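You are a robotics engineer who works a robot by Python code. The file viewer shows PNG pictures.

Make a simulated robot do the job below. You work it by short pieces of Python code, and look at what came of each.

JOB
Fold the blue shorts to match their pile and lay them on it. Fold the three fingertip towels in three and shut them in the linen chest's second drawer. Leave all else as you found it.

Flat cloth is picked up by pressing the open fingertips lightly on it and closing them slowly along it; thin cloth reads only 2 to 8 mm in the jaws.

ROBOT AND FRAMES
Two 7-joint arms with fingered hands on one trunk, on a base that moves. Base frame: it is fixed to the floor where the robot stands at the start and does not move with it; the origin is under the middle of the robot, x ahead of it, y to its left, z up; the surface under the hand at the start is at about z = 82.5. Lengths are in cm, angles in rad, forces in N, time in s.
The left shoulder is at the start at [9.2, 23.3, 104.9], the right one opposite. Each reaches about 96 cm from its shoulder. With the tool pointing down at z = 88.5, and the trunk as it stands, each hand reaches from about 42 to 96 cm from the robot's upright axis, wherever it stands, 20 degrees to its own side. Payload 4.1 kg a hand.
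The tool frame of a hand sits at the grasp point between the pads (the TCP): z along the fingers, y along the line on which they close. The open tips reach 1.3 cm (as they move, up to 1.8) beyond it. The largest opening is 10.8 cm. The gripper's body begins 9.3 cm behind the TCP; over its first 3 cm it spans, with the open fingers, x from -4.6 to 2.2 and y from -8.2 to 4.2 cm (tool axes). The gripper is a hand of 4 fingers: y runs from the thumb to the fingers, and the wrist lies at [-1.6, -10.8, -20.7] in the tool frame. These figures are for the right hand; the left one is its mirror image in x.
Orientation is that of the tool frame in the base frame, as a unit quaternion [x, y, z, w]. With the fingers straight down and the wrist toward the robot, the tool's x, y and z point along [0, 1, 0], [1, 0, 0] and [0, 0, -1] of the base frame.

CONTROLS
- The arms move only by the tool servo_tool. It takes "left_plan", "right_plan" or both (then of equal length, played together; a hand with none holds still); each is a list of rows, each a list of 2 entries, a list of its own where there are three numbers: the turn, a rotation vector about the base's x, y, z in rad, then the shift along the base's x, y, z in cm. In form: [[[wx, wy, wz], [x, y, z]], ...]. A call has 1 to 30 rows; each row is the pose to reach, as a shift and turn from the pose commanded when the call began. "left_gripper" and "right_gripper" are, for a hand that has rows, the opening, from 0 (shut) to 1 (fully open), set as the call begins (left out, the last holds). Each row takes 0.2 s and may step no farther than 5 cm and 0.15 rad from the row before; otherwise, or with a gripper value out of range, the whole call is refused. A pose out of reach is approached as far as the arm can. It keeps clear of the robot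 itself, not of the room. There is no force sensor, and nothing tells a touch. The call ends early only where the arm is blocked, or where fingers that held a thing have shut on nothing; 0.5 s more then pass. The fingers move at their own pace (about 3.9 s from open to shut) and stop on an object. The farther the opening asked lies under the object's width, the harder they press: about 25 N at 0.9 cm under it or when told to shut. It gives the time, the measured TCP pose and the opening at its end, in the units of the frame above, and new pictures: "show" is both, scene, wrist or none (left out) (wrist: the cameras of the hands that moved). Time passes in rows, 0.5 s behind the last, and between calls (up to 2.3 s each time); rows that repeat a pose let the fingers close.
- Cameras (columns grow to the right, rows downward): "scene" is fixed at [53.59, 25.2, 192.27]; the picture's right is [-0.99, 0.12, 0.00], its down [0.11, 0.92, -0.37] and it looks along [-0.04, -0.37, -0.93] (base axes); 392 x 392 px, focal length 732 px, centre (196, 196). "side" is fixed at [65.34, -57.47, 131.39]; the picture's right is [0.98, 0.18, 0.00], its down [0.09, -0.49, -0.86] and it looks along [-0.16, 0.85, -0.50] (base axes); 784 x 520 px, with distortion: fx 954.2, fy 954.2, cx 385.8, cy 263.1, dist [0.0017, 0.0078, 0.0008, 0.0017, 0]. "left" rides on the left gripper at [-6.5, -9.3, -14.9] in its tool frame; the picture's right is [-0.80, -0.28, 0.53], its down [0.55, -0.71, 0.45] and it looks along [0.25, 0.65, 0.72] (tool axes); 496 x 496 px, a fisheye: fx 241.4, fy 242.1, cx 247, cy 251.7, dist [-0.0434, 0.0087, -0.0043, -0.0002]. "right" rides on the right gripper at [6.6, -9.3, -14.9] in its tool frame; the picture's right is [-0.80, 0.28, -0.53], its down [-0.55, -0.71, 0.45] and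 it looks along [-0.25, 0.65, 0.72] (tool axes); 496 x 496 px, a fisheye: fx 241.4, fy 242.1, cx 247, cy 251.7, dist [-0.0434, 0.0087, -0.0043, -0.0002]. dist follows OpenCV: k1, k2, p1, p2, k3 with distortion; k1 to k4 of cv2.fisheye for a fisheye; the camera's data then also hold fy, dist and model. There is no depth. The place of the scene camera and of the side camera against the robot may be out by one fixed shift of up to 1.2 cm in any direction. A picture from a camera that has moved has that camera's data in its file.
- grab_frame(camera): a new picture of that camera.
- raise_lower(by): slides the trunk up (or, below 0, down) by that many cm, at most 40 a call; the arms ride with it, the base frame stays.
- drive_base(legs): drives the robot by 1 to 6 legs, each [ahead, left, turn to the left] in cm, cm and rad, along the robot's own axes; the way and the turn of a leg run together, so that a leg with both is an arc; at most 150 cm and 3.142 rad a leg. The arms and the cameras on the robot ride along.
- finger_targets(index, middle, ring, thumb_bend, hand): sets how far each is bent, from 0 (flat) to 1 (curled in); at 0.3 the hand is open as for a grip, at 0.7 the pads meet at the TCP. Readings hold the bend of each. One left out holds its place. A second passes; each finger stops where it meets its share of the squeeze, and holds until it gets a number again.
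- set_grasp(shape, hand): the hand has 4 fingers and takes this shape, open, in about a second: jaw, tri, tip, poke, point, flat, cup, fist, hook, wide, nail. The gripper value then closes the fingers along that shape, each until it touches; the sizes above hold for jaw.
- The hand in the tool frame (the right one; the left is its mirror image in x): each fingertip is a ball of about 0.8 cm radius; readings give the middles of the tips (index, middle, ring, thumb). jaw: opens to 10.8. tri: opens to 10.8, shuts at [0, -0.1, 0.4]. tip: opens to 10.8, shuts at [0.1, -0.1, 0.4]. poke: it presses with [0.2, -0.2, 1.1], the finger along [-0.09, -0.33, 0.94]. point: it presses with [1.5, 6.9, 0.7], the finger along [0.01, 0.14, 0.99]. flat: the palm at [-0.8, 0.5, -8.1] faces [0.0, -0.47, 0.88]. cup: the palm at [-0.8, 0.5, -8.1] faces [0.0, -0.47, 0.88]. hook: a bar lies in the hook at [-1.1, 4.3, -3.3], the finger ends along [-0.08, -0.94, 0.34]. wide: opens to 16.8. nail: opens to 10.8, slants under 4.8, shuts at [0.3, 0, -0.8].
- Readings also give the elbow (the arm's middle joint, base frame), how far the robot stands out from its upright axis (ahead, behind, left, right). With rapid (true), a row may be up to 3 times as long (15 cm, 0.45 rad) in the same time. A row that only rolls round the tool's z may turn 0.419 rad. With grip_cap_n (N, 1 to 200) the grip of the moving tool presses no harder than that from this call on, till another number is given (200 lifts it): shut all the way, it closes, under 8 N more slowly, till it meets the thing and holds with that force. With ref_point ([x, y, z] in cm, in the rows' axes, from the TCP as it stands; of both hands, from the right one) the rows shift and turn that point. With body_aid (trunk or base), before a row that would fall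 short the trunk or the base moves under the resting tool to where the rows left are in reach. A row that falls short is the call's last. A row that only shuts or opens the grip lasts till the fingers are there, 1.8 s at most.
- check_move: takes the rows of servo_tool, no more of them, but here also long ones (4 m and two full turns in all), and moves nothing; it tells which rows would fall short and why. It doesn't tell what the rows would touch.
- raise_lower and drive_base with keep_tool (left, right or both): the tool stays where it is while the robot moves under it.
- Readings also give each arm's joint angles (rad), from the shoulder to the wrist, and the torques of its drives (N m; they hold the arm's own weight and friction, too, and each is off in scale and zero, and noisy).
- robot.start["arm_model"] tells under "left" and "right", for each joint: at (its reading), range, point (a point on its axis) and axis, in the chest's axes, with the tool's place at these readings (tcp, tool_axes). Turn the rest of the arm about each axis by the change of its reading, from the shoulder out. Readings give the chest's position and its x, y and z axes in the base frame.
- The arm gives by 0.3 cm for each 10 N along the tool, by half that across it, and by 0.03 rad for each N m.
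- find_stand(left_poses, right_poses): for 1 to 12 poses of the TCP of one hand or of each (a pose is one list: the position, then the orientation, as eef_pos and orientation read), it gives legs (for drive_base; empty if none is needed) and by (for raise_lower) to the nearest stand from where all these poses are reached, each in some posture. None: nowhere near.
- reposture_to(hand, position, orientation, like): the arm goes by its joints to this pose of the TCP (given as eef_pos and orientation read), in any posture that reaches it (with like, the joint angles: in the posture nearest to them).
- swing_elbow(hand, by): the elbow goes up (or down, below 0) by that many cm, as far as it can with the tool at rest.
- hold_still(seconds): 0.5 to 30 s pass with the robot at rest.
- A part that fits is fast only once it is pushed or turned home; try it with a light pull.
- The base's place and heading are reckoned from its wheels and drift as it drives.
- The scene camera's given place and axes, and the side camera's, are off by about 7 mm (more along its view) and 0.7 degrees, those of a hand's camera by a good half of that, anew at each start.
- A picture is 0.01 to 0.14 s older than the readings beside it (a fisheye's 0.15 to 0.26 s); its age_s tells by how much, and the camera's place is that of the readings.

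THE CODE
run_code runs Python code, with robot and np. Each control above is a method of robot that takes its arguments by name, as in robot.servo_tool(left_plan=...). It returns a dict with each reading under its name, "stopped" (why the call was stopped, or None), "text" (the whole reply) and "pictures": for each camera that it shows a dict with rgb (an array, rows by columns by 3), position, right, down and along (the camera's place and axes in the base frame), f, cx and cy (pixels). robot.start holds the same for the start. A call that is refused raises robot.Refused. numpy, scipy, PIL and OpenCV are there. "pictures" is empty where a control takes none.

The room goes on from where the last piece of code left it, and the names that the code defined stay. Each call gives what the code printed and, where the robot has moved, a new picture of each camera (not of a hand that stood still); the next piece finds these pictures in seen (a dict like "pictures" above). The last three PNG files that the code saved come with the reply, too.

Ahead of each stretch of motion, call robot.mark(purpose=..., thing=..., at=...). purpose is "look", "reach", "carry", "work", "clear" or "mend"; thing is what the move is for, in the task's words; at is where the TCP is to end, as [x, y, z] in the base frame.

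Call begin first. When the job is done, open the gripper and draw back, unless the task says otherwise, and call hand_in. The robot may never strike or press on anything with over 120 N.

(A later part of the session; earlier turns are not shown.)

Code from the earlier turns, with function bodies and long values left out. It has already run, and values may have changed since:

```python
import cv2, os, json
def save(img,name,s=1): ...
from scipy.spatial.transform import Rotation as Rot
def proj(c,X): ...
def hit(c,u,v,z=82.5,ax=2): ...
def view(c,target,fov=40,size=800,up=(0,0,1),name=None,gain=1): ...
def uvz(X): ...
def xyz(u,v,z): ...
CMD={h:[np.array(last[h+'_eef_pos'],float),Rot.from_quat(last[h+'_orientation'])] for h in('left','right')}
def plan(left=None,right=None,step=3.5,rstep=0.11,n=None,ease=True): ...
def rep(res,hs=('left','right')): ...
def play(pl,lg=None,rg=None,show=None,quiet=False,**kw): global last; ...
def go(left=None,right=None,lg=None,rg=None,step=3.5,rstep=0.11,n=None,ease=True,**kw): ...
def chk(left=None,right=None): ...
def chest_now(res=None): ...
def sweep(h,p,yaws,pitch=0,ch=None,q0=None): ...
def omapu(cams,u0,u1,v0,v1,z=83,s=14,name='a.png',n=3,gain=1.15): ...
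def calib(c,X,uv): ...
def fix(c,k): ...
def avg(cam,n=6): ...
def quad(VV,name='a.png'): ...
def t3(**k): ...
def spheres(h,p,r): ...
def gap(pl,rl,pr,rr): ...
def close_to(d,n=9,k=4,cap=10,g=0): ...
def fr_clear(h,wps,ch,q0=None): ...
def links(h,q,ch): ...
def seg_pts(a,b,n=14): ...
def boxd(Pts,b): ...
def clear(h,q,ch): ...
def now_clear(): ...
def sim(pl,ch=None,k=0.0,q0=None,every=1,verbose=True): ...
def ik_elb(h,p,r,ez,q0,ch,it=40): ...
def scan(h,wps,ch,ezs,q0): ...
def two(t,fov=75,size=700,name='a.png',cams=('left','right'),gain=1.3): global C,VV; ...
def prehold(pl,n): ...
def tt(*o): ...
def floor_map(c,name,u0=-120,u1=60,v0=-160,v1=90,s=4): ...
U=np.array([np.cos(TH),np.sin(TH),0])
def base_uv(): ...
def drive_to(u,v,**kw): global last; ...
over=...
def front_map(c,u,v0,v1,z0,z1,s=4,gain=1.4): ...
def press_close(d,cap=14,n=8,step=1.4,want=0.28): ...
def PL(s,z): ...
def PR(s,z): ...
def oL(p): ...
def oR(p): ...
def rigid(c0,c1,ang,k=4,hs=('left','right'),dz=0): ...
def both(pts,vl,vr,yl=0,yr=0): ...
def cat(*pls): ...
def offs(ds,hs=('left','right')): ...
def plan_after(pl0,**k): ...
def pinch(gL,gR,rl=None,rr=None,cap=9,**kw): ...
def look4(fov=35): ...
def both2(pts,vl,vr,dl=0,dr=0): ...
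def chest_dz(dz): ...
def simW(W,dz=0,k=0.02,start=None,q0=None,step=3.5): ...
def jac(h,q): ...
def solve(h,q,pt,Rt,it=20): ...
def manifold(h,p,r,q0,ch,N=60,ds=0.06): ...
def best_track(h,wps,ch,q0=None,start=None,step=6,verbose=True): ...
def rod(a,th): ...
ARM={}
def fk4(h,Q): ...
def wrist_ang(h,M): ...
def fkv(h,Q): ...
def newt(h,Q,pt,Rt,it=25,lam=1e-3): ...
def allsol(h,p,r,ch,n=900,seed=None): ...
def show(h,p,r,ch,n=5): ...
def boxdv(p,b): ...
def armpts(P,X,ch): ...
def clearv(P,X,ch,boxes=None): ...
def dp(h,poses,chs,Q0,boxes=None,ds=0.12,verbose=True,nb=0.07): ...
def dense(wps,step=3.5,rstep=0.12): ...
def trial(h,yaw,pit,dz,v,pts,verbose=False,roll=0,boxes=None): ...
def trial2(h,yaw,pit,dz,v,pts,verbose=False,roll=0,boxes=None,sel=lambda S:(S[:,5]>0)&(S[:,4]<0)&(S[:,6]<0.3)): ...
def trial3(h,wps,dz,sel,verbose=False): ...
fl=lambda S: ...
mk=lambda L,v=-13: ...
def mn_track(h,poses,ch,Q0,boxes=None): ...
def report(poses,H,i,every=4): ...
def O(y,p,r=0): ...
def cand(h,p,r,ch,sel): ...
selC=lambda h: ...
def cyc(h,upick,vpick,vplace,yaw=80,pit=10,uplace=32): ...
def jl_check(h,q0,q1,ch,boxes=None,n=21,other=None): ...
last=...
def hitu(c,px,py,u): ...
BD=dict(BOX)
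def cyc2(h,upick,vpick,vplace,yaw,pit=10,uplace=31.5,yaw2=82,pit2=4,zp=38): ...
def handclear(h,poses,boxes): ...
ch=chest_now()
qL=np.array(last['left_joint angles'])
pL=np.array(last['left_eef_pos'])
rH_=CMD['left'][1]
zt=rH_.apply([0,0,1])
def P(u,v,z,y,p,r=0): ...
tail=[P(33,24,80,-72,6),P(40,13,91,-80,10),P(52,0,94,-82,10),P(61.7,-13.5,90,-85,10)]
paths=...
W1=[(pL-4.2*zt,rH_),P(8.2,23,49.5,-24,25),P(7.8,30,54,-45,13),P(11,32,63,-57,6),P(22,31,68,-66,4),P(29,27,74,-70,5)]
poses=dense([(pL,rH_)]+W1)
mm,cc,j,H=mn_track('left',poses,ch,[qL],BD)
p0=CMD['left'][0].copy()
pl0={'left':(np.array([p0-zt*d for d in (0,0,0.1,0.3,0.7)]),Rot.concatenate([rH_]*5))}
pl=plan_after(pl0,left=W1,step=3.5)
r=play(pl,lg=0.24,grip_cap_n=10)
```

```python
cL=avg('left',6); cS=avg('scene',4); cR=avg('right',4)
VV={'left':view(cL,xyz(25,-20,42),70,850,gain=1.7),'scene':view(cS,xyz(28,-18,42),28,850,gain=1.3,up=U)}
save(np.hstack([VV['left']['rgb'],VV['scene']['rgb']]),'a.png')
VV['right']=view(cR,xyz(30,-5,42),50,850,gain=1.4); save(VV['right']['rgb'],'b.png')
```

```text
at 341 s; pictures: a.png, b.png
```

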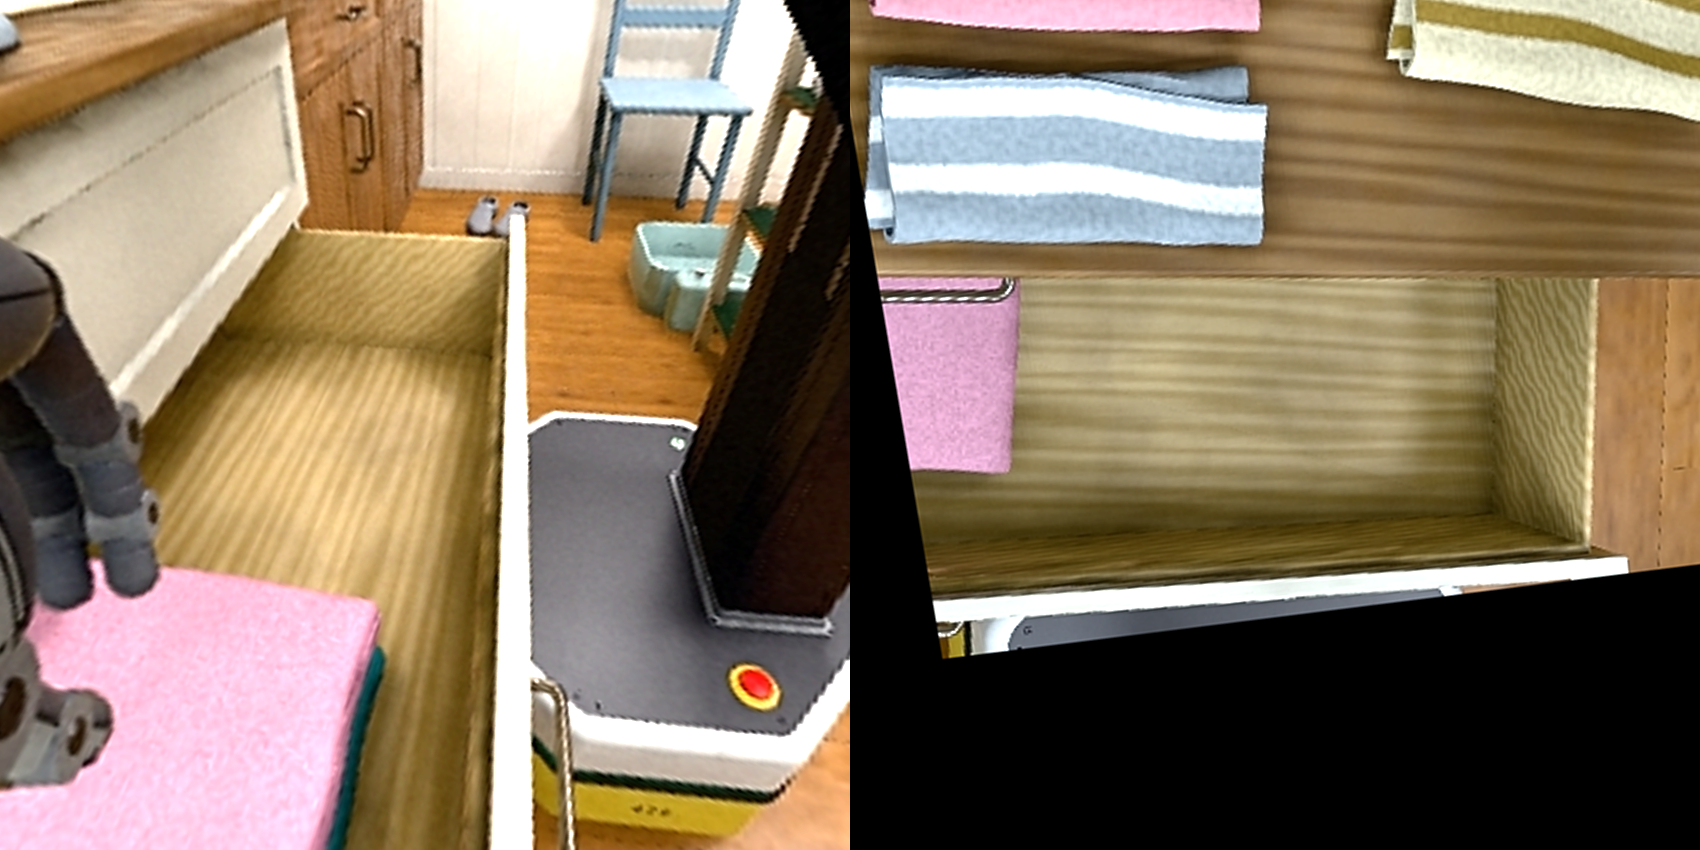

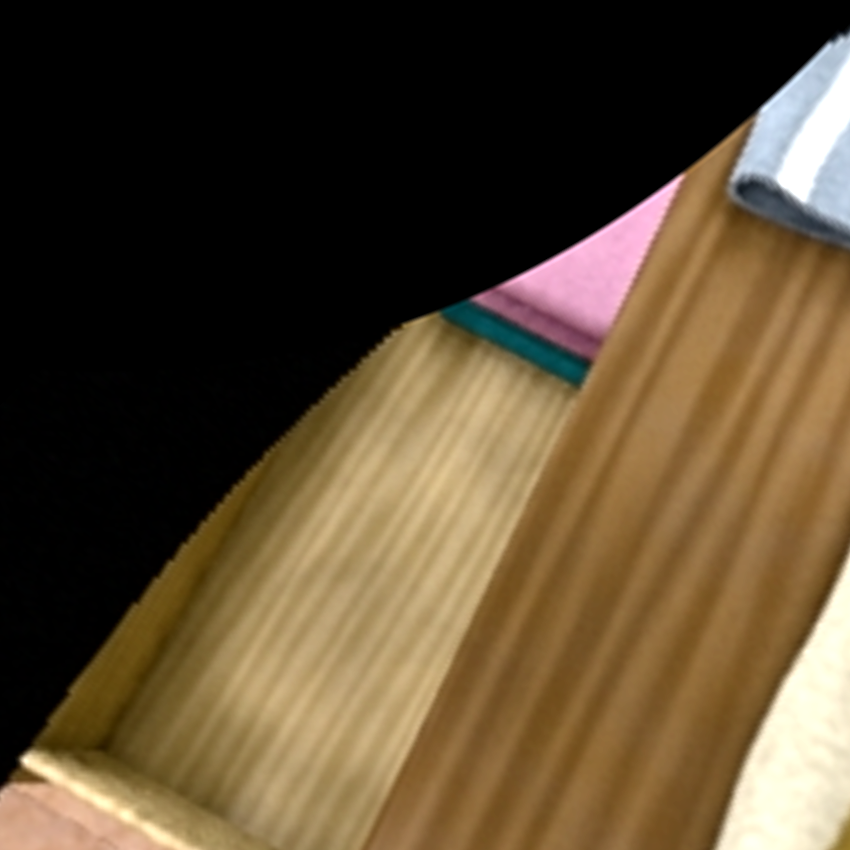

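```python
print('floor corner',t3(left=(492,353),scene=(1494-850,513)), t3(left=(492,353),scene=(1494-850,513),right=(103,752)), t3(left=(492,353),right=(103,752)))
print('top corner',t3(left=(505,239),scene=(1589-850,548)), t3(left=(505,239),scene=(1589-850,548),right=(25,757)))
print('mauve corner',t3(left=(376,601),scene=(1009-850,471)))
for z in (35,36,37,38):
    print(z,'teal bottom',uvz(hit(VV['right'],440,316,z)).round(1),uvz(hit(VV['right'],580,386,z)).round(1),'L teal',uvz(hit(VV['left'],385,655,z)).round(1),'floor corner L',uvz(hit(VV['left'],492,353,z)).round(1),'S',uvz(hit(VV['scene'],644,513,z)).round(1),'R',uvz(hit(VV['right'],103,752,z)).round(1))
print(uvz(cL['position']),uvz(cS['position']),uvz(cR['position']))
```

```text
floor corner (array([ 17.3, -44. ,  37. ]), array([0.07, 0.07])) (array([ 17.4, -43.4,  37.6]), array([0.16, 0.31, 0.19])) (array([ 17.3, -43.2,  37.6]), array([0.01, 0.01]))
top corner (array([ 16.7, -44.6,  54.9]), array([0.04, 0.04])) (array([ 17.2, -44.1,  55. ]), array([0.39, 0.55, 0.9 ]))
mauve corner (array([25.7,  8.8, 48.6]), array([0.02, 0.02]))
35 teal bottom [24.8  9.5 35. ] [41.4  8.4 35. ] L teal [26.1  5.5 35. ] floor corner L [ 17.2 -47.2  35. ] S [ 17.  -45.1  35. ] R [ 16.5 -43.5  35. ]
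36 teal bottom [25.  9. 36.] [41.5  8.  36. ] L teal [25.9  6.  36. ] floor corner L [ 17.2 -45.6  36. ] S [ 17.2 -44.5  36. ] R [ 16.8 -43.4  36. ]
37 teal bottom [25.2  8.5 37. ] [41.5  7.5 37. ] L teal [25.8  6.6 37. ] floor corner L [ 17.3 -44.1  37. ] S [ 17.4 -44.   37. ] R [ 17.1 -43.3  37. ]
38 teal bottom [25.4  8.1 38. ] [41.5  7.  38. ] L teal [25.7  7.1 38. ] floor corner L [ 17.3 -42.5  38. ] S [ 17.6 -43.5  38. ] R [ 17.4 -43.1  38. ]
[19.22023146 34.75270353 88.        ] [ 45.12943129  37.9276668  192.41704809] [ 43.70751662 -33.38262259 121.87      ]
at 341 s; pictures: none, as the robot has not moved
```

```python
ch=chest_now()
BD['pile']=([25,7.5,34],[60,80,49]); BD['thandle']=([40.5,11,66],[45,24,70])
BD['dfront']=([14.5,-48,34],[17.4,83,57.3])
BD['dside']=([15,-45,34],[45,-43.3,55])
def two_path(cs,s=10.3):
    # cs: list of (u,v,z,pitch)
    L=[P(u,v+s,z,-85,p) for u,v,z,p in cs]; R=[P(u,v-s,z,82,p) for u,v,z,p in cs]; return L,R
cs=[(58,-20,91,8),(50,-8,92,8),(40,0,91.5,8),(35,1,88,8),(32.5,0,78,8),(31.5,-8,60,6),(31.5,-14,48,4),(31.5,-14,39.5,3)]
Lw,Rw=two_path(cs)
gR=P(59.6,-35.3,84.3,83,8); gL=P(61.6,-13.8,84.3,-88,8)
st=P(57,-37,98,80,8)
Q=cand('right',*st,ch,selC('right')); print(len(Q))
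poses=dense([st,gR,P(59.6,-35,88,83,8)]+Rw)
mm,cc,j,H=mn_track('right',poses,ch,Q,BD)
for i in range(len(Q)): print(i,Q[i].round(2),'m %.2f c %.1f j %.2f'%(mm[i],cc[i],j[i]),H[0][3][i].round(0),H[-1][3][i].round(0))
print('hand',handclear('right',poses[14:],BD))
```

```text
35
0 [ 2.0300e+00  1.0500e+00 -2.5600e+00  1.7900e+00  4.1000e-01  5.7000e-01
  1.0900e+00  1.0000e-02  3.2000e+01 -6.3390e+01  1.3724e+02  5.2560e+01
 -5.4180e+01  1.1290e+02] m 0.01 c -1.3 j 0.14 [ 32. -63. 137.] [ 20. -56.  85.]
1 [ 1.9900e+00  1.0800e+00 -2.5000e+00  1.7800e+00  3.2000e-01  5.7000e-01
  1.1700e+00  6.0000e-02  3.1840e+01 -6.4390e+01  1.3628e+02  5.2970e+01
 -5.4400e+01  1.1275e+02] m -134.89 c 1.6 j 3.31 [ 26. -18.  98.] [ 19. -23.  88.]
2 [ 1.9800e+00  1.0900e+00 -2.4800e+00  1.7700e+00  2.8000e-01  5.7000e-01
  1.2000e+00  9.0000e-02  3.1770e+01 -6.4780e+01  1.3587e+02  5.3140e+01
 -5.4490e+01  1.1269e+02] m 0.06 c -1.6 j 0.15 [ 32. -64. 136.] [ 20. -56.  84.]
3 [ 1.9100e+00  1.1300e+00 -2.3700e+00  1.7400e+00  1.2000e-01  5.7000e-01
  1.3300e+00  2.0000e-01  3.1530e+01 -6.6240e+01  1.3416e+02  5.3900e+01
 -5.4800e+01  1.1251e+02] m -135.03 c 0.1 j 2.04 [ 37. -22. 115.] [ 23. -24.  90.]
4 [ 1.8800e+00  1.1400e+00 -2.3300e+00  1.7300e+00  6.0000e-02  5.8000e-01
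  1.3700e+00  2.4000e-01  3.1440e+01 -6.6740e+01  1.3350e+02  5.4190e+01
 -5.4910e+01  1.1246e+02] m 0.09 c -1.7 j 0.15 [ 32. -65. 136.] [ 20. -56.  84.]
5 [ 1.8300e+00  1.1600e+00 -2.2400e+00  1.7100e+00 -5.0000e-02  5.9000e-01
  1.4700e+00  3.2000e-01  3.1290e+01 -6.7630e+01  1.3219e+02  5.4750e+01
 -5.5070e+01  1.1240e+02] m -135.00 c 0.5 j 2.02 [ 37. -24. 109.] [ 19. -23.  88.]
6 [ 1.7800e+00  1.1700e+00 -2.1700e+00  1.6900e+00 -1.3000e-01  6.1000e-01
  1.5300e+00  3.9000e-01  3.1190e+01 -6.8230e+01  1.3120e+02  5.5170e+01
 -5.5160e+01  1.1238e+02] m 0.20 c -2.2 j 0.15 [ 32. -66. 134.] [ 19. -56.  84.]
7 [  1.74   1.19  -2.11   1.68  -0.19   0.62   1.59   0.45  31.1  -68.73
 130.29  55.53 -55.23 112.37] m -134.83 c 4.8 j 2.58 [ 33. -44.  92.] [  5. -42.  78.]
8 [  1.69   1.2   -2.03   1.66  -0.28   0.64   1.65   0.53  31.01 -69.29
 129.17  55.95 -55.29 112.39] m 0.24 c -2.3 j 0.15 [ 31. -67. 133.] [ 19. -56.  84.]
9 [  1.66   1.2   -1.98   1.65  -0.33   0.65   1.69   0.59  30.95 -69.63
 128.41  56.23 -55.32 112.41] m -131.75 c 2.1 j 1.50 [ 36. -24. 108.] [ 19. -23.  88.]
10 [  1.58   1.21  -1.86   1.63  -0.44   0.69   1.78   0.71  30.83 -70.3
 126.71  56.79 -55.35 112.47] m 0.29 c -2.6 j 0.15 [ 31. -68. 132.] [ 19. -56.  84.]
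11 [  1.57   1.21  -1.85   1.63  -0.45   0.69   1.79   0.72  30.82 -70.35
 126.56  56.83 -55.35 112.48] m -131.73 c -0.7 j 2.14 [ 35. -32.  98.] [  8. -28.  82.]
12 [  1.49   1.21  -1.72   1.61  -0.56   0.73   1.87   0.84  30.71 -70.89
 124.78  57.34 -55.35 112.57] m 0.31 c -2.8 j 0.14 [ 31. -68. 131.] [ 18. -55.  83.]
13 [  1.45   1.21  -1.65   1.6   -0.61   0.76   1.91   0.91  30.66 -71.14
 123.78  57.6  -55.33 112.63] m -128.52 c 3.3 j 2.24 [ 29. -73. 124.] [ 33. -38.  93.]
14 [  1.42   1.21  -1.61   1.59  -0.65   0.77   1.93   0.92  30.63 -71.28
 123.12  57.76 -55.32 112.67] m 0.32 c -2.9 j 0.15 [ 31. -69. 130.] [ 18. -55.  83.]
15 [  1.4    1.21  -1.57   1.59  -0.67   0.79   1.95   0.93  30.61 -71.37
 122.68  57.86 -55.31 112.7 ] m -128.62 c 1.3 j 1.58 [ 34. -53. 143.] [ 22. -56.  86.]
16 [  1.34   1.2   -1.48   1.58  -0.74   0.82   2.     0.94  30.56 -71.59
 121.26  58.16 -55.28 112.79] m 0.29 c -3.0 j 0.19 [ 31. -69. 129.] [ 17. -55.  83.]
17 [  1.3    1.19  -1.4    1.57  -0.79   0.85   2.03   0.95  30.53 -71.71
 120.16  58.37 -55.24 112.85] m -128.52 c 3.1 j 1.83 [ 14. -68. 148.] [ 33. -36.  93.]
18 [  1.24   1.18  -1.31   1.56  -0.85   0.89   2.07   0.93  30.5  -71.79
 118.83  58.6  -55.2  112.93] m 0.26 c -3.1 j 0.26 [ 31. -70. 128.] [ 16. -55.  82.]
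19 [  1.22   1.17  -1.28   1.55  -0.87   0.9    2.08   0.92  30.49 -71.81
 118.33  58.68 -55.19 112.96] m -125.31 c 4.1 j 2.59 [ 35. -33.  97.] [  4. -34.  80.]
20 [  1.18   1.15  -1.21   1.55  -0.92   0.94   2.11   0.89  30.48 -71.8
 117.16  58.86 -55.15 113.03] m -0.26 c -0.7 j 0.38 [ 31. -70. 127.] [ 32. -47.  91.]
21 [  1.14   1.14  -1.14   1.54  -0.97   0.97   2.14   0.86  30.47 -71.75
 116.07  59.01 -55.11 113.09] m -125.51 c 2.4 j 2.23 [ 21. -78. 119.] [ 20. -56.  85.]
22 [  1.09   1.11  -1.05   1.53  -1.03   1.02   2.17   0.83  30.47 -71.59
 114.53  59.19 -55.06 113.17] m -0.24 c -0.7 j 0.31 [ 31. -70. 127.] [ 32. -46.  91.]
23 [  1.05   1.09  -0.97   1.52  -1.08   1.06   2.19   0.81  30.49 -71.4
 113.28  59.32 -55.02 113.23] m -125.51 c 2.4 j 2.22 [ 22. -78. 119.] [ 20. -56.  85.]
24 [  1.04   1.08  -0.94   1.52  -1.1    1.07   2.2    0.8   30.5  -71.29
 112.7   59.38 -55.01 113.26] m -0.18 c -1.2 j 0.15 [ 31. -71. 125.] [ 33. -43.  92.]
25 [  0.99   1.05  -0.85   1.51  -1.16   1.13   2.23   0.77  30.53 -70.91
 111.09  59.52 -54.96 113.33] m -122.36 c 0.6 j 1.74 [ 36. -28. 102.] [ 14. -24.  85.]
26 [  0.95   1.02  -0.77   1.51  -1.22   1.17   2.25   0.75  30.58 -70.47
 109.64  59.63 -54.92 113.39] m -0.18 c -1.7 j 0.15 [ 31. -71. 124.] [ 33. -42.  92.]
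27 [  0.91   0.97  -0.67   1.5   -1.29   1.24   2.27   0.73  30.66 -69.75
 107.75  59.75 -54.88 113.45] m -122.34 c 1.3 j 1.59 [ 37. -26. 106.] [ 17. -23.  87.]
28 [  0.88   0.93  -0.6    1.5   -1.34   1.29   2.28   0.72  30.74 -69.13
 106.42  59.82 -54.85 113.49] m -0.25 c -1.8 j 0.15 [ 31. -71. 123.] [ 33. -40.  92.]
29 [  0.86   0.9   -0.54   1.49  -1.38   1.33   2.29   0.68  30.81 -68.52
 105.27  59.87 -54.83 113.52] m -122.30 c 2.2 j 2.10 [ 33. -17. 114.] [ 23. -24.  90.]
30 [  0.85   0.89  -0.52   1.49  -1.39   1.35   2.29   0.66  30.84 -68.3
 104.88  59.88 -54.83 113.53] m -0.30 c -1.9 j 0.16 [ 31. -71. 123.] [ 33. -40.  93.]
31 [  0.82   0.82  -0.41   1.49  -1.47   1.43   2.31   0.58  31.02 -66.91
 102.77  59.94 -54.8  113.56] m -122.23 c 4.9 j 3.07 [ 10. -65.  86.] [  8. -50.  79.]
32 [  0.79   0.76  -0.32   1.49  -1.55   1.51   2.31   0.5   31.2  -65.44
 100.96  59.97 -54.79 113.57] m -0.45 c -1.7 j 0.25 [ 31. -72. 121.] [ 33. -38.  93.]
33 [  0.79   0.74  -0.29   1.49  -1.57   1.53   2.31   0.48  31.26 -64.99
 100.47  59.97 -54.79 113.57] m -119.18 c -0.8 j 2.00 [ 18. -73. 139.] [ 20. -56.  85.]
34 [  0.77   0.65  -0.17   1.48  -1.67   1.64   2.3    0.37  31.57 -62.65
  98.29  59.94 -54.8  113.56] m -0.52 c -1.6 j 0.37 [ 31. -72. 120.] [ 33. -37.  93.]
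hand 1.899962511027221
at 341 s; pictures: none, as the robot has not moved
```

```python
Q=Q[:,:7]
mm,cc,j,H=mn_track('right',poses,ch,Q,BD)
for i in range(0,len(Q),2): print(i,Q[i].round(2),'m %.2f c %.1f j %.2f'%(mm[i],cc[i],j[i]),H[0][3][i].round(0),H[-1][3][i].round(0))
def perbox(h,H,i,ch,boxes):
    out={}
    Qs=np.array([x[0][i] for x in H]); P_,R_,Pp,X=fkv(h,Qs)
    for k,b in boxes.items():
        cl,_=clearv(Pp,X,ch,{k:b})
        if cl.min()<6: out[k]=(round(float(cl.min()),1),int(cl.argmin()))
    return out
i=7; report(poses,H,i,3); print(perbox('right',H,i,ch,BD),len(poses))
```

```text
0 [ 2.03  1.05 -2.56  1.79  0.41  0.57  1.09] m 0.01 c -1.3 j 0.14 [ 32. -63. 137.] [ 20. -56.  85.]
2 [ 1.98  1.09 -2.48  1.77  0.28  0.57  1.2 ] m 0.09 c -1.7 j 0.15 [ 32. -65. 136.] [ 20. -56.  84.]
4 [ 1.88  1.14 -2.33  1.73  0.06  0.58  1.37] m 0.24 c -2.3 j 0.15 [ 31. -67. 133.] [ 19. -56.  84.]
6 [ 1.78  1.17 -2.17  1.69 -0.13  0.61  1.53] m 0.31 c -2.8 j 0.14 [ 31. -68. 131.] [ 18. -55.  83.]
8 [ 1.69  1.2  -2.03  1.66 -0.28  0.64  1.65] m 0.29 c -3.0 j 0.19 [ 31. -69. 129.] [ 17. -55.  83.]
10 [ 1.58  1.21 -1.86  1.63 -0.44  0.69  1.78] m -0.26 c -0.7 j 0.38 [ 31. -70. 127.] [ 32. -47.  91.]
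12 [ 1.49  1.21 -1.72  1.61 -0.56  0.73  1.87] m -0.18 c -1.2 j 0.15 [ 31. -71. 125.] [ 33. -43.  92.]
14 [ 1.42  1.21 -1.61  1.59 -0.65  0.77  1.93] m -0.25 c -1.8 j 0.15 [ 31. -71. 123.] [ 33. -40.  92.]
16 [ 1.34  1.2  -1.48  1.58 -0.74  0.82  2.  ] m -0.45 c -1.7 j 0.25 [ 31. -72. 121.] [ 33. -38.  93.]
18 [ 1.24  1.18 -1.31  1.56 -0.85  0.89  2.07] m -0.87 c 0.2 j 0.34 [ 30. -72. 119.] [ 30. -51.  90.]
20 [ 1.18  1.15 -1.21  1.55 -0.92  0.94  2.11] m -0.72 c -0.2 j 0.22 [ 30. -72. 117.] [ 30. -50.  90.]
22 [ 1.09  1.11 -1.05  1.53 -1.03  1.02  2.17] m -0.52 c -0.6 j 0.16 [ 30. -72. 115.] [ 31. -50.  90.]
24 [ 1.04  1.08 -0.94  1.52 -1.1   1.07  2.2 ] m -0.42 c -0.7 j 0.14 [ 30. -71. 113.] [ 31. -49.  91.]
26 [ 0.95  1.02 -0.77  1.51 -1.22  1.17  2.25] m -0.30 c -0.7 j 0.24 [ 31. -70. 110.] [ 32. -46.  91.]
28 [ 0.88  0.93 -0.6   1.5  -1.34  1.29  2.28] m -0.20 c -3.2 j 0.33 [ 31. -69. 106.] [ 16. -55.  82.]
30 [ 0.85  0.89 -0.52  1.49 -1.39  1.35  2.29] m -0.15 c -3.2 j 0.25 [ 31. -68. 105.] [ 15. -54.  82.]
32 [ 0.79  0.76 -0.32  1.49 -1.55  1.51  2.31] m -0.02 c -3.2 j 0.18 [ 31. -65. 101.] [ 12. -53.  81.]
34 [ 0.77  0.65 -0.17  1.48 -1.67  1.64  2.3 ] m 0.09 c -3.2 j 0.16 [ 32. -63.  98.] [ 11. -52.  80.]
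    [ 57. -37.  98.] [ 1.74  1.19 -2.11  1.68 -0.19  0.62  1.59] m 0.45 j3 c 10.0 elb [ 31. -69. 130.]
    [ 59. -36.  90.] [ 1.56  1.07 -2.06  1.57 -0.16  0.58  1.45] m 0.51 j3 c 8.8 elb [ 34. -67. 125.]
    [ 60. -35.  86.] [ 1.49  1.01 -2.03  1.49 -0.14  0.59  1.39] m 0.53 j3 c 7.9 elb [ 36. -66. 122.]
    [ 58. -30.  91.] [ 1.62  1.   -2.06  1.62 -0.16  0.49  1.53] m 0.50 j3 c 10.8 elb [ 36. -64. 126.]
    [ 53. -23.  92.] [ 1.69  0.93 -2.09  1.79 -0.18  0.29  1.65] m 0.48 j3 c 16.7 elb [ 37. -62. 127.]
    [ 48. -16.  92.] [ 1.77  0.81 -2.11  1.95 -0.18  0.07  1.77] m 0.45 j3 c 14.7 elb [ 39. -57. 129.]
    [ 40. -10.  92.] [ 1.84  0.66 -2.13  2.11 -0.16 -0.19  1.87] m 0.41 j4 c 12.1 elb [ 41. -51. 130.]
    [ 34. -10.  85.] [ 1.7   0.55 -2.18  2.17 -0.24 -0.43  1.86] m 0.34 j4 c 12.1 elb [ 43. -49. 124.]
    [ 32. -12.  75.] [ 1.46  0.5  -2.22  2.06 -0.38 -0.49  1.82] m 0.34 j3 c 6.5 elb [ 43. -50. 114.]
    [ 32. -16.  66.] [ 1.23  0.53 -2.22  1.88 -0.55 -0.41  1.78] m 0.34 j3 c 4.0 elb [ 40. -54. 106.]
    [ 31. -20.  57.] [ 0.97  0.58 -2.12  1.64 -0.74 -0.25  1.76] m 0.45 j3 c 3.5 elb [ 35. -58.  98.]
    [ 31. -24.  48.] [ 0.61  0.6  -1.78  1.33 -0.95  0.04  1.63] m 0.79 j3 c 3.3 elb [ 25. -61.  90.]
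    [ 31. -24.  40.] [ 0.36  0.41 -1.46  0.94 -0.94  0.26  1.28] m 0.81 j2 c -2.9 elb [ 18. -55.  83.]
{'counter': (3.4, 28), 'table': (5.3, 30), 'dfront': (5.1, 36), 'dside': (-2.9, 36)} 37
at 341 s; pictures: none, as the robot has not moved
```

```python
q=H[-1][0][7]; print({k:uvz(v).round(1).tolist() for k,v in links('right',q,ch).items()})
print({k:uvz(v).round(1).tolist() for k,v in links('left',np.array(last['left_joint angles']),ch).items()})
print(ARM['right']['rg'])
c=avg('side',3); im=c['rgb'].astype(np.uint8).copy()
Lk=links('left',np.array(last['left_joint angles']),ch)
for k in ('elbow','fstart','fend','wrist','flange','tcp'):
    a=proj(c,Lk[k]); d=np.linalg.norm(Lk[k]-c['position']); cv2.circle(im,(int(a[0]),int(a[1])),int(5*954/d),(0,255,0),1); cv2.putText(im,k,(int(a[0]),int(a[1])),0,0.4,(255,0,0))
save(im[:420,:450],'a.png',2)
```

```text
{'sh': [3.6, -43.6, 116.9], 'elbow': [17.5, -55.3, 83.1], 'fstart': [18.2, -58.0, 81.6], 'fend': [28.9, -40.8, 55.6], 'wrist': [31.5, -36.3, 59.6], 'flange': [31.9, -32.8, 55.4], 'tcp': [31.5, -24.3, 39.5], 'ax4': [0.9, -0.0, 0.4], 'ax6': [0.4, 0.7, 0.6]}
{'sh': [2.0, 4.2, 116.9], 'elbow': [-2.4, 41.9, 111.2], 'fstart': [-2.7, 45.0, 110.6], 'fend': [22.6, 43.3, 89.4], 'wrist': [25.9, 39.5, 93.7], 'flange': [27.2, 36.1, 89.6], 'tcp': [28.8, 27.1, 74.1], 'ax4': [-0.6, -0.2, -0.7], 'ax6': [-0.5, 0.6, -0.6]}
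[[-1.15192  2.96706]
 [-0.40143  2.56563]
 [-2.56563  2.56563]
 [ 0.03491  2.51327]
 [-2.86234  2.86234]
 [-2.00713  2.00713]
 [-3.00197  3.00197]]
at 341 s; pictures: a.png
```

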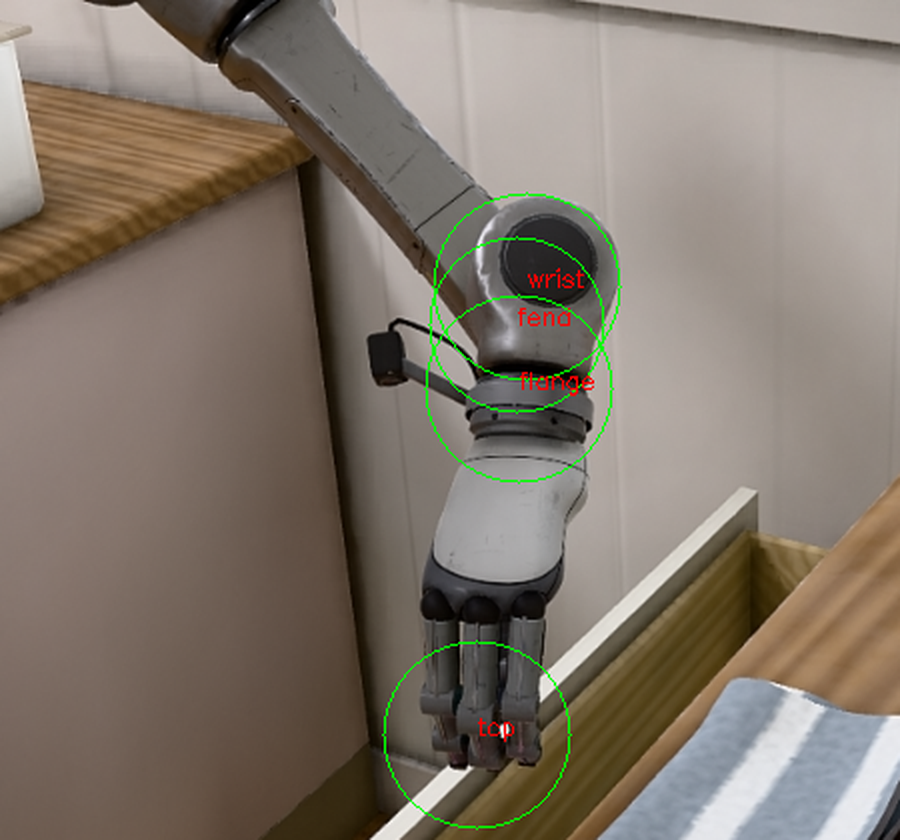

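```python
for z in (42,44,46,48):
    print(z,'R top edge',uvz(hit(VV['right'],505,286,z)).round(1),uvz(hit(VV['right'],603,340,z)).round(1),'L',uvz(hit(VV['left'],376,601,z)).round(1),uvz(hit(VV['left'],170,567,z)).round(1),'S',uvz(hit(VV['scene'],159,471,z)).round(1),uvz(hit(VV['scene'],170,290,z)).round(1))
qL=np.array(last['left_joint angles'])
def test(cs,Qr,show=False):
    Lw,Rw=two_path(cs)
    posesR=dense([st,gR,P(59.6,-35,88,83,8)]+Rw)
    mm,cc,j,H=mn_track('right',posesR,ch,Qr,BD)
    for i in range(len(Qr)): print('R',Qr[i].round(2),'m %.2f j %.2f'%(mm[i],j[i]),perbox('right',H,i,ch,BD),H[-1][3][i].round(0))
    posesL=dense([tuple(CMD['left']),P(34,20,84,-75,6),P(41,11,91,-80,8),P(52,0,94,-84,8),P(61.6,-13.8,89,-88,8),gL,P(61.5,-14,88,-88,8)]+Lw)
    mm,cc,j,HL=mn_track('left',posesL,ch,[qL],BD)
    print('L m %.2f j %.2f'%(mm[0],j[0]),perbox('left',HL,0,ch,BD),len(posesL))
    print('hand',round(handclear('right',posesR[14:],BD),1),round(handclear('left',posesL[-22:],BD),1))
    if show: report(posesL,HL,0,4)
cs=[(58,-20,91,8),(50,-8,92,8),(40,0,91.5,8),(35,1,88,8),(32.5,1,78,6),(31,-4,60,3),(31,-11,48,0),(31,-11,39.5,-3)]
test(cs,Q[[3,4,5,6,7,8,9]],True)
```

```text
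42 R top edge [30.7 12.  42. ] [41.8 10.6 42. ] L [26.7  4.4 42. ] [46.3  2.8 42. ] S [24.8  7.5 42. ] [41.   6.2 42. ]
44 R top edge [31.  10.8 44. ] [41.8  9.5 44. ] L [26.4  5.7 44. ] [45.1  4.2 44. ] S [25.1  7.9 44. ] [41.   6.6 44. ]
46 R top edge [31.4  9.7 46. ] [41.9  8.4 46. ] L [26.1  7.  46. ] [43.9  5.6 46. ] S [25.3  8.3 46. ] [41.1  7.  46. ]
48 R top edge [31.7  8.6 48. ] [41.9  7.3 48. ] L [25.8  8.4 48. ] [42.7  7.  48. ] S [25.6  8.7 48. ] [41.1  7.5 48. ]
R [ 1.91  1.13 -2.37  1.74  0.12  0.57  1.33] m 0.20 j 0.14 {'counter': (4.5, 29), 'table': (5.8, 30), 'dfront': (5.4, 36), 'dside': (2.3, 36)} [ 24. -52.  86.]
R [ 1.88  1.14 -2.33  1.73  0.06  0.58  1.37] m 0.24 j 0.14 {'counter': (4.2, 30), 'table': (5.8, 30), 'dfront': (5.8, 36), 'dside': (2.1, 36)} [ 25. -52.  86.]
R [ 1.83  1.16 -2.24  1.71 -0.05  0.59  1.47] m 0.29 j 0.14 {'counter': (3.4, 30), 'table': (5.4, 31), 'dside': (1.8, 36)} [ 24. -52.  86.]
R [ 1.78  1.17 -2.17  1.69 -0.13  0.61  1.53] m 0.31 j 0.14 {'counter': (2.9, 30), 'table': (5.2, 31), 'dside': (1.7, 36)} [ 24. -52.  86.]
R [ 1.74  1.19 -2.11  1.68 -0.19  0.62  1.59] m 0.29 j 0.14 {'counter': (2.5, 30), 'table': (5.2, 32), 'dside': (1.6, 36)} [ 24. -52.  86.]
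R [ 1.69  1.2  -2.03  1.66 -0.28  0.64  1.65] m 0.25 j 0.14 {'counter': (1.8, 31), 'table': (4.8, 32), 'dside': (1.5, 36)} [ 24. -52.  85.]
R [ 1.66  1.2  -1.98  1.65 -0.33  0.65  1.69] m 0.22 j 0.15 {'counter': (1.3, 31), 'table': (4.7, 32), 'dside': (1.5, 36)} [ 23. -52.  85.]
L m 0.51 j 0.14 {'counter': (4.7, 42), 'dfront': (5.1, 52), 'pile': (2.7, 52), 'thandle': (3.3, 47)} 53
hand 3.2 2.4
    [29. 27. 74.] [-0.42  1.44 -0.31  1.69 -0.81  0.82  1.3 ] m 0.73 j1 c 14.4 elb [ -2.  42. 111.]
    [34. 20. 84.] [-0.22  1.59 -0.34  1.88 -0.82  0.83  1.56] m 0.63 j4 c 14.8 elb [  3.  43. 116.]
    [41. 11. 91.] [ 0.33  1.46 -0.56  1.89 -0.99  0.97  1.92] m 0.62 j4 c 15.0 elb [ 12.  42. 113.]
    [50.  2. 93.] [ 0.74  1.18 -0.74  1.71 -1.15  1.1   2.13] m 0.81 j4 c 16.3 elb [ 24.  36. 109.]
    [57. -7. 92.] [ 0.93  0.91 -0.86  1.46 -1.24  1.12  2.14] m 0.86 j7 c 15.6 elb [ 32.  28. 106.]
    [ 62. -14.  87.] [ 1.    0.67 -0.93  1.18 -1.28  1.11  2.03] m 0.90 j6 c 11.8 elb [ 37.  20. 104.]
    [ 60. -12.  90.] [ 0.99  0.77 -0.91  1.31 -1.28  1.11  2.12] m 0.88 j7 c 13.3 elb [ 35.  23. 105.]
    [53. -3. 92.] [ 0.84  1.04 -0.81  1.59 -1.21  1.11  2.14] m 0.87 j7 c 17.1 elb [ 28.  32. 107.]
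    [45.  6. 92.] [ 0.57  1.3  -0.68  1.8  -1.08  1.08  2.  ] m 0.71 j4 c 15.3 elb [ 18.  39. 110.]
    [35. 11. 88.] [ 0.13  1.53 -0.52  2.   -0.95  0.91  1.76] m 0.51 j4 c 15.5 elb [  8.  42. 114.]
    [32. 10. 75.] [ 0.08  1.34 -0.68  1.9  -1.18  0.8   1.7 ] m 0.61 j4 c 6.8 elb [  7.  41. 106.]
    [31.  7. 63.] [ 0.1   1.11 -0.84  1.71 -1.37  0.72  1.67] m 0.80 j4 c 5.2 elb [ 8. 37. 98.]
    [31.  1. 51.] [ 0.15  0.83 -0.96  1.42 -1.52  0.64  1.64] m 1.09 j4 c 3.3 elb [10. 30. 90.]
    [31. -1. 40.] [ 0.17  0.55 -0.96  0.97 -1.46  0.6   1.35] m 0.94 j4 c 2.7 elb [11. 22. 84.]
at 341 s; pictures: none, as the robot has not moved
```

```python
qR=np.array(last['right_joint angles'])
for stp in (P(57,-37,98,80,8),P(56,-36,100,80,8)):
    Qc=cand('right',*stp,ch,selC('right'))[:,:7]
    q1=Qc[np.argmin(abs(Qc[:,2]+2.29))]; print(q1.round(2))
    jl_check('right',qR,q1,ch,BD,other=tuple(CMD['left']))
omapu(['scene','right'],48,72,-44,-4,z=83.3,s=20,name='a.png')
```

```text
[ 1.86  1.15 -2.3   1.72  0.03  0.58  1.4 ]
arm clear 6.0 hand clear 7.7 gap 61.4
[[54.0, -38.0, 107.0], [52.0, -35.0, 106.0], [52.0, -33.0, 106.0], [52.0, -32.0, 106.0], [54.0, -32.0, 105.0], [55.0, -32.0, 104.0], [56.0, -33.0, 103.0], [57.0, -35.0, 101.0], [57.0, -36.0, 100.0], [57.0, -37.0, 99.0], [57.0, -37.0, 98.0]]
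[ 1.9   1.17 -2.28  1.76 -0.03  0.58  1.48]
arm clear 6.0 hand clear 7.3 gap 61.5
[[54.0, -38.0, 107.0], [52.0, -35.0, 106.0], [52.0, -33.0, 106.0], [52.0, -32.0, 106.0], [54.0, -31.0, 106.0], [55.0, -32.0, 105.0], [56.0, -33.0, 104.0], [56.0, -34.0, 103.0], [56.0, -35.0, 101.0], [56.0, -36.0, 100.0], [56.0, -36.0, 100.0]]
at 341 s; pictures: a.png
```

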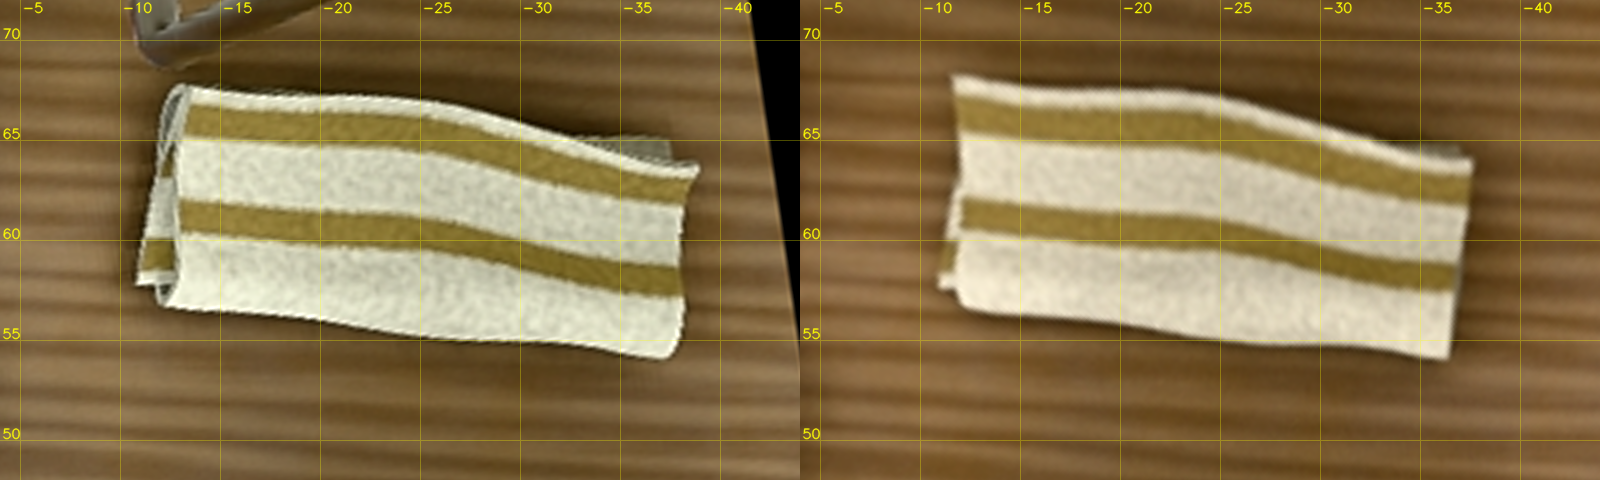

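```python
stp=P(57.5,-36.5,96,82,8)
Qc=cand('right',*stp,ch,selC('right'))[:,:7]; q1=Qc[np.argmin(abs(Qc[:,2]+2.29))]; print(q1.round(2))
jl_check('right',qR,q1,ch,BD,other=tuple(CMD['left']))
robot.mark(purpose='reach',thing='yellow fingertip towel',at=stp[0].round(1).tolist())
last=robot.reposture_to(hand='right',position=stp[0].tolist(),orientation=stp[1].as_quat().tolist(),like=q1.tolist())
CMD['right']=[stp[0].copy(),stp[1]]
rep(last); print(last['chest position'],last['t'])
```

```text
[ 1.79  1.12 -2.25  1.67 -0.    0.6   1.39]
arm clear 5.9 hand clear 8.0 gap 61.3
[[54.0, -38.0, 107.0], [52.0, -35.0, 106.0], [52.0, -33.0, 105.0], [53.0, -32.0, 105.0], [54.0, -31.0, 105.0], [56.0, -32.0, 103.0], [57.0, -33.0, 102.0], [57.0, -34.0, 100.0], [58.0, -36.0, 98.0], [57.0, -36.0, 97.0], [57.0, -37.0, 96.0]]
left pos [35.01, 18.72, 73.96] err [ 0.08  0.02 -0.04] [-0.003  0.002  0.005] w 2.62 bend [0.6, 0.6, 0.6, 0.6] elbow [8.4, 40.9, 111.3]
   tips [[34.31, 16.47, 73.74], [36.14, 16.65, 73.81], [37.92, 16.77, 74.0], [34.9, 20.84, 73.52]] tq [2.99, 19.07, 8.26, 0.75, 1.44, 0.29, 0.06] q [-0.438, 1.436, -0.304, 1.695, -0.799, 0.813, 1.293]
right pos [46.34, -49.92, 95.95] err [ 0.07  0.06 -0.05] [ 0.004  0.005 -0.001] w 4.93 bend [0.52, 0.52, 0.52, 0.5] elbow [14.3, -73.2, 131.1]
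   tips [[46.84, -46.68, 95.99], [48.57, -47.32, 95.96], [50.14, -47.98, 96.42], [45.4, -53.06, 95.28]] tq [21.38, 5.56, 7.89, -0.98, 0.8, 0.17, 0.12] q [1.787, 1.127, -2.234, 1.682, -0.021, 0.597, 1.407]
[-8.64, -18.12, 116.79] 344.8
at 345 s; pictures: scene, right, side
```

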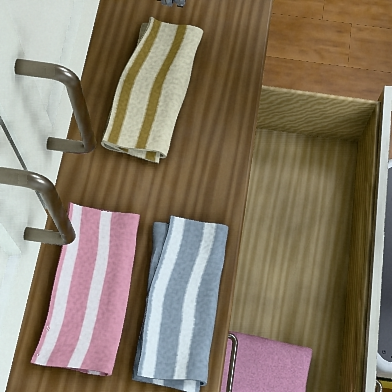

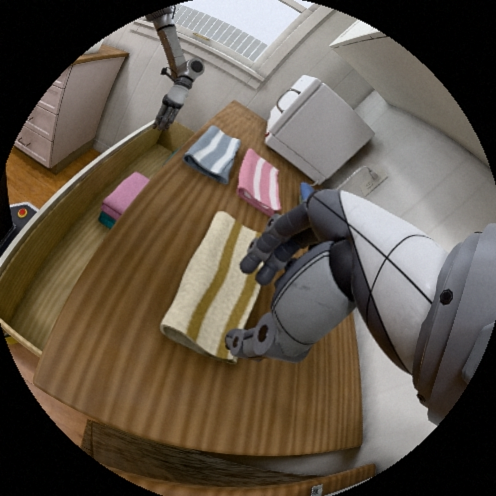

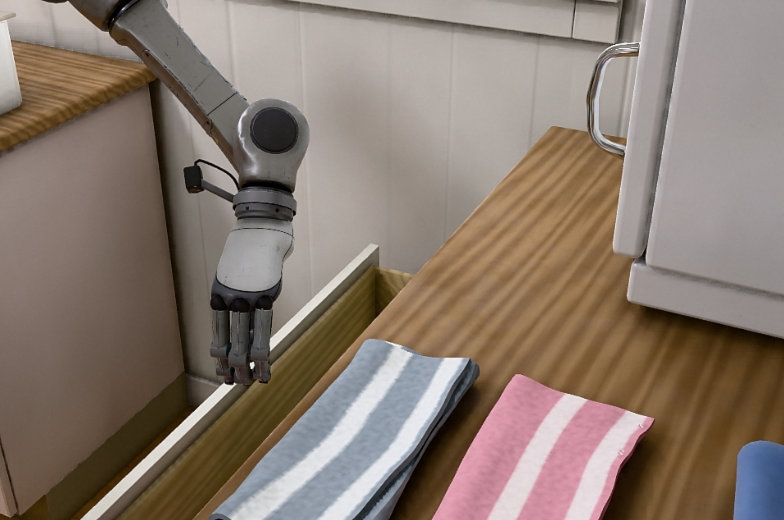

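```python
rl=O(-90,8); rr=O(83,8)
WL=[P(33,21,84,-75,6),P(40,12,91,-80,8),P(51,0,93,-85,8),(xyz(60.5,-12,89.5),rl),(xyz(61.6,-13.5,86.3),rl)]
WR=[(xyz(58.6,-35.8,90),rr),(xyz(59.2,-35.3,86.3),rr)]
r=chk(left=WL,right=WR)
pl=plan(left=WL,right=WR,step=3.5); print(len(pl['left'][0])); sim(pl)
robot.mark(purpose='reach',thing='yellow fingertip towel',at=WL[-1][0].round(1).tolist())
play(pl,lg=0.45,rg=0.45)
over(z=83.2)
```

```text
Traceback (most recent call last):
  File "code177", line 4, in <module>
    r=chk(left=WL,right=WR)
  File "code6", line 67, in chk
    r=robot.check_move(**args); print(r['text']); return r
Refused: give rows for one hand, or as many for the one as for the other
at 345 s; pictures: none, as the robot has not moved
```

```python
a=chk(left=WL); b=chk(right=WR)
assert 'short' not in a['text'] and 'short' not in b['text']
pl=plan(left=WL,right=WR,step=3.5); print(len(pl['left'][0])); sim(pl)
robot.mark(purpose='reach',thing='yellow fingertip towel',at=WL[-1][0].round(1).tolist())
play(pl,lg=0.45,rg=0.45)
over(z=83.2)
```

```text
every row is in reach
left fingertips at the last pose, as now bent (base frame): [[54.7, -30.6, 86.2], [56.5, -31.1, 86.2], [58.2, -31.6, 86.5], [56.8, -26.7, 85.7]]
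every row is in reach
right fingertips at the last pose, as now bent (base frame): [[48.7, -46.0, 86.3], [50.3, -46.6, 86.3], [52.0, -47.3, 86.8], [47.3, -52.4, 85.6]]
21
left clear {} minmarg 0.59 j4 maxerr 0.0 end q [ 1.    0.67 -0.93  1.15 -1.26  1.13  1.97] elb [ 37.  20. 104.]
right clear {} minmarg 0.34 j3 maxerr 0.0 end q [ 1.56  1.   -2.16  1.54  0.03  0.55  1.26] elb [ 36. -65. 124.]
left pos [56.15, -28.75, 86.3] err [0.04 0.04 0.  ] [-0.001  0.007  0.005] w 4.62 bend [0.52, 0.52, 0.52, 0.53] elbow [40.5, 10.5, 103.8]
   tips [[54.56, -31.6, 86.41], [56.35, -32.15, 86.36], [58.08, -32.51, 86.64], [57.27, -25.79, 85.57]] tq [19.58, 9.0, 9.57, 1.99, 2.25, -0.19, 0.04] q [0.995, 0.681, -0.922, 1.183, -1.267, 1.131, 1.995]
right pos [48.19, -49.3, 86.28] err [-0.03 -0.05 -0.02] [0.002 0.004 0.002] w 4.93 bend [0.52, 0.52, 0.52, 0.5] elbow [17.8, -72.6, 124.0]
   tips [[48.62, -46.05, 86.32], [50.37, -46.66, 86.29], [51.95, -47.28, 86.75], [47.32, -52.46, 85.62]] tq [22.81, 8.13, 7.14, -0.3, 0.63, 0.38, 0.19] q [1.571, 1.011, -2.152, 1.564, 0.01, 0.543, 1.278]
at 350 s; pictures: scene, right, left, side, a.png
```

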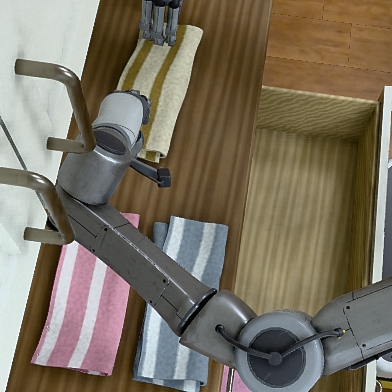

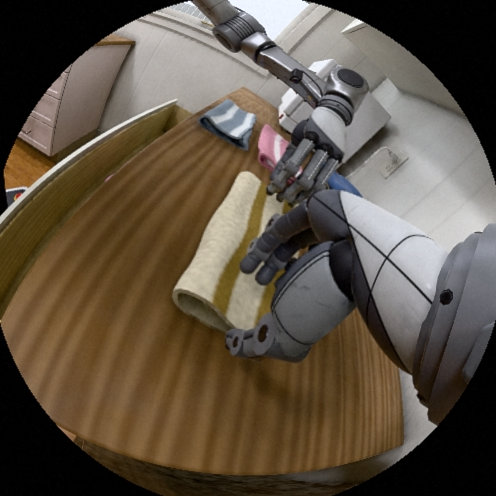

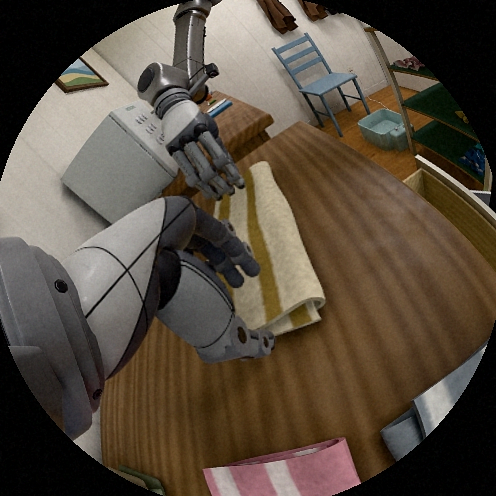

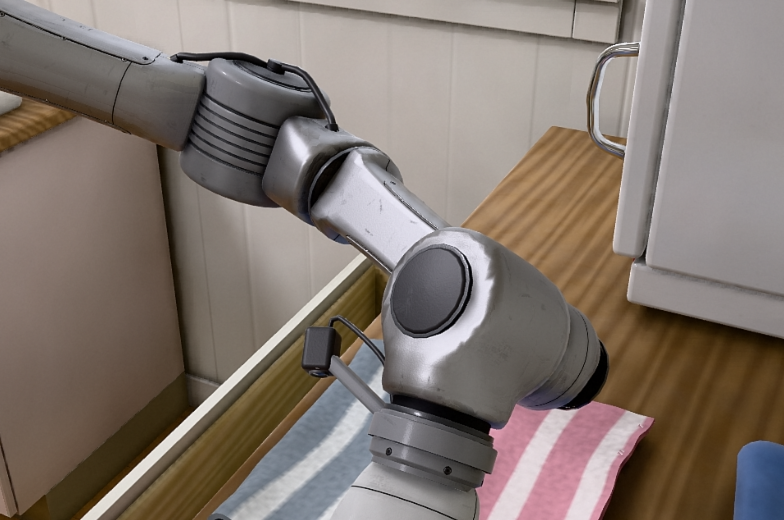

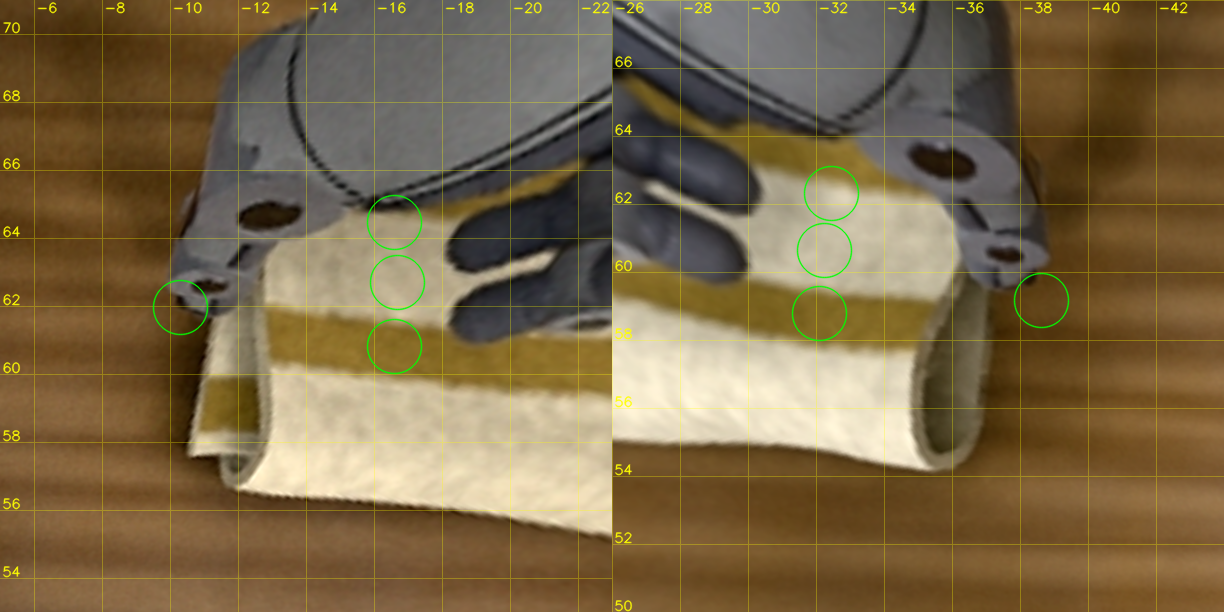

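```python
robot.mark(purpose='reach',thing='yellow fingertip towel',at=xyz(61.6,-13.2,83.8).round(1).tolist())
go(left=[(xyz(61.5,-13.2,83.8),rl)],right=[(xyz(59.2,-35.15,83.8),rr)],step=1.2)
look4(fov=40)
```

```text
left pos [56.14, -28.47, 84.24] err [0.05 0.   0.44] [-0.001  0.003  0.005] w 4.72 bend [0.51, 0.52, 0.52, 0.54] elbow [40.1, 10.3, 102.8]
   tips [[54.55, -31.32, 84.35], [56.34, -31.87, 84.31], [58.07, -32.22, 84.59], [57.27, -25.51, 83.51]] tq [16.49, 7.43, 5.73, 0.61, 0.03, 0.28, 0.04] q [0.97, 0.667, -0.929, 1.155, -1.267, 1.115, 1.951]
right pos [48.29, -49.2, 84.26] err [ 0.03 -0.09  0.46] [0.001 0.    0.001] w 4.97 bend [0.52, 0.52, 0.52, 0.51] elbow [18.3, -72.5, 122.4]
   tips [[48.72, -45.95, 84.3], [50.39, -46.68, 84.29], [52.05, -47.18, 84.74], [47.37, -52.34, 83.54]] tq [16.83, 4.48, 2.9, 1.28, -0.35, 0.24, 0.13] q [1.524, 0.986, -2.135, 1.534, 0.016, 0.529, 1.25]
at 351 s; pictures: scene, right, left, side, a.png
```

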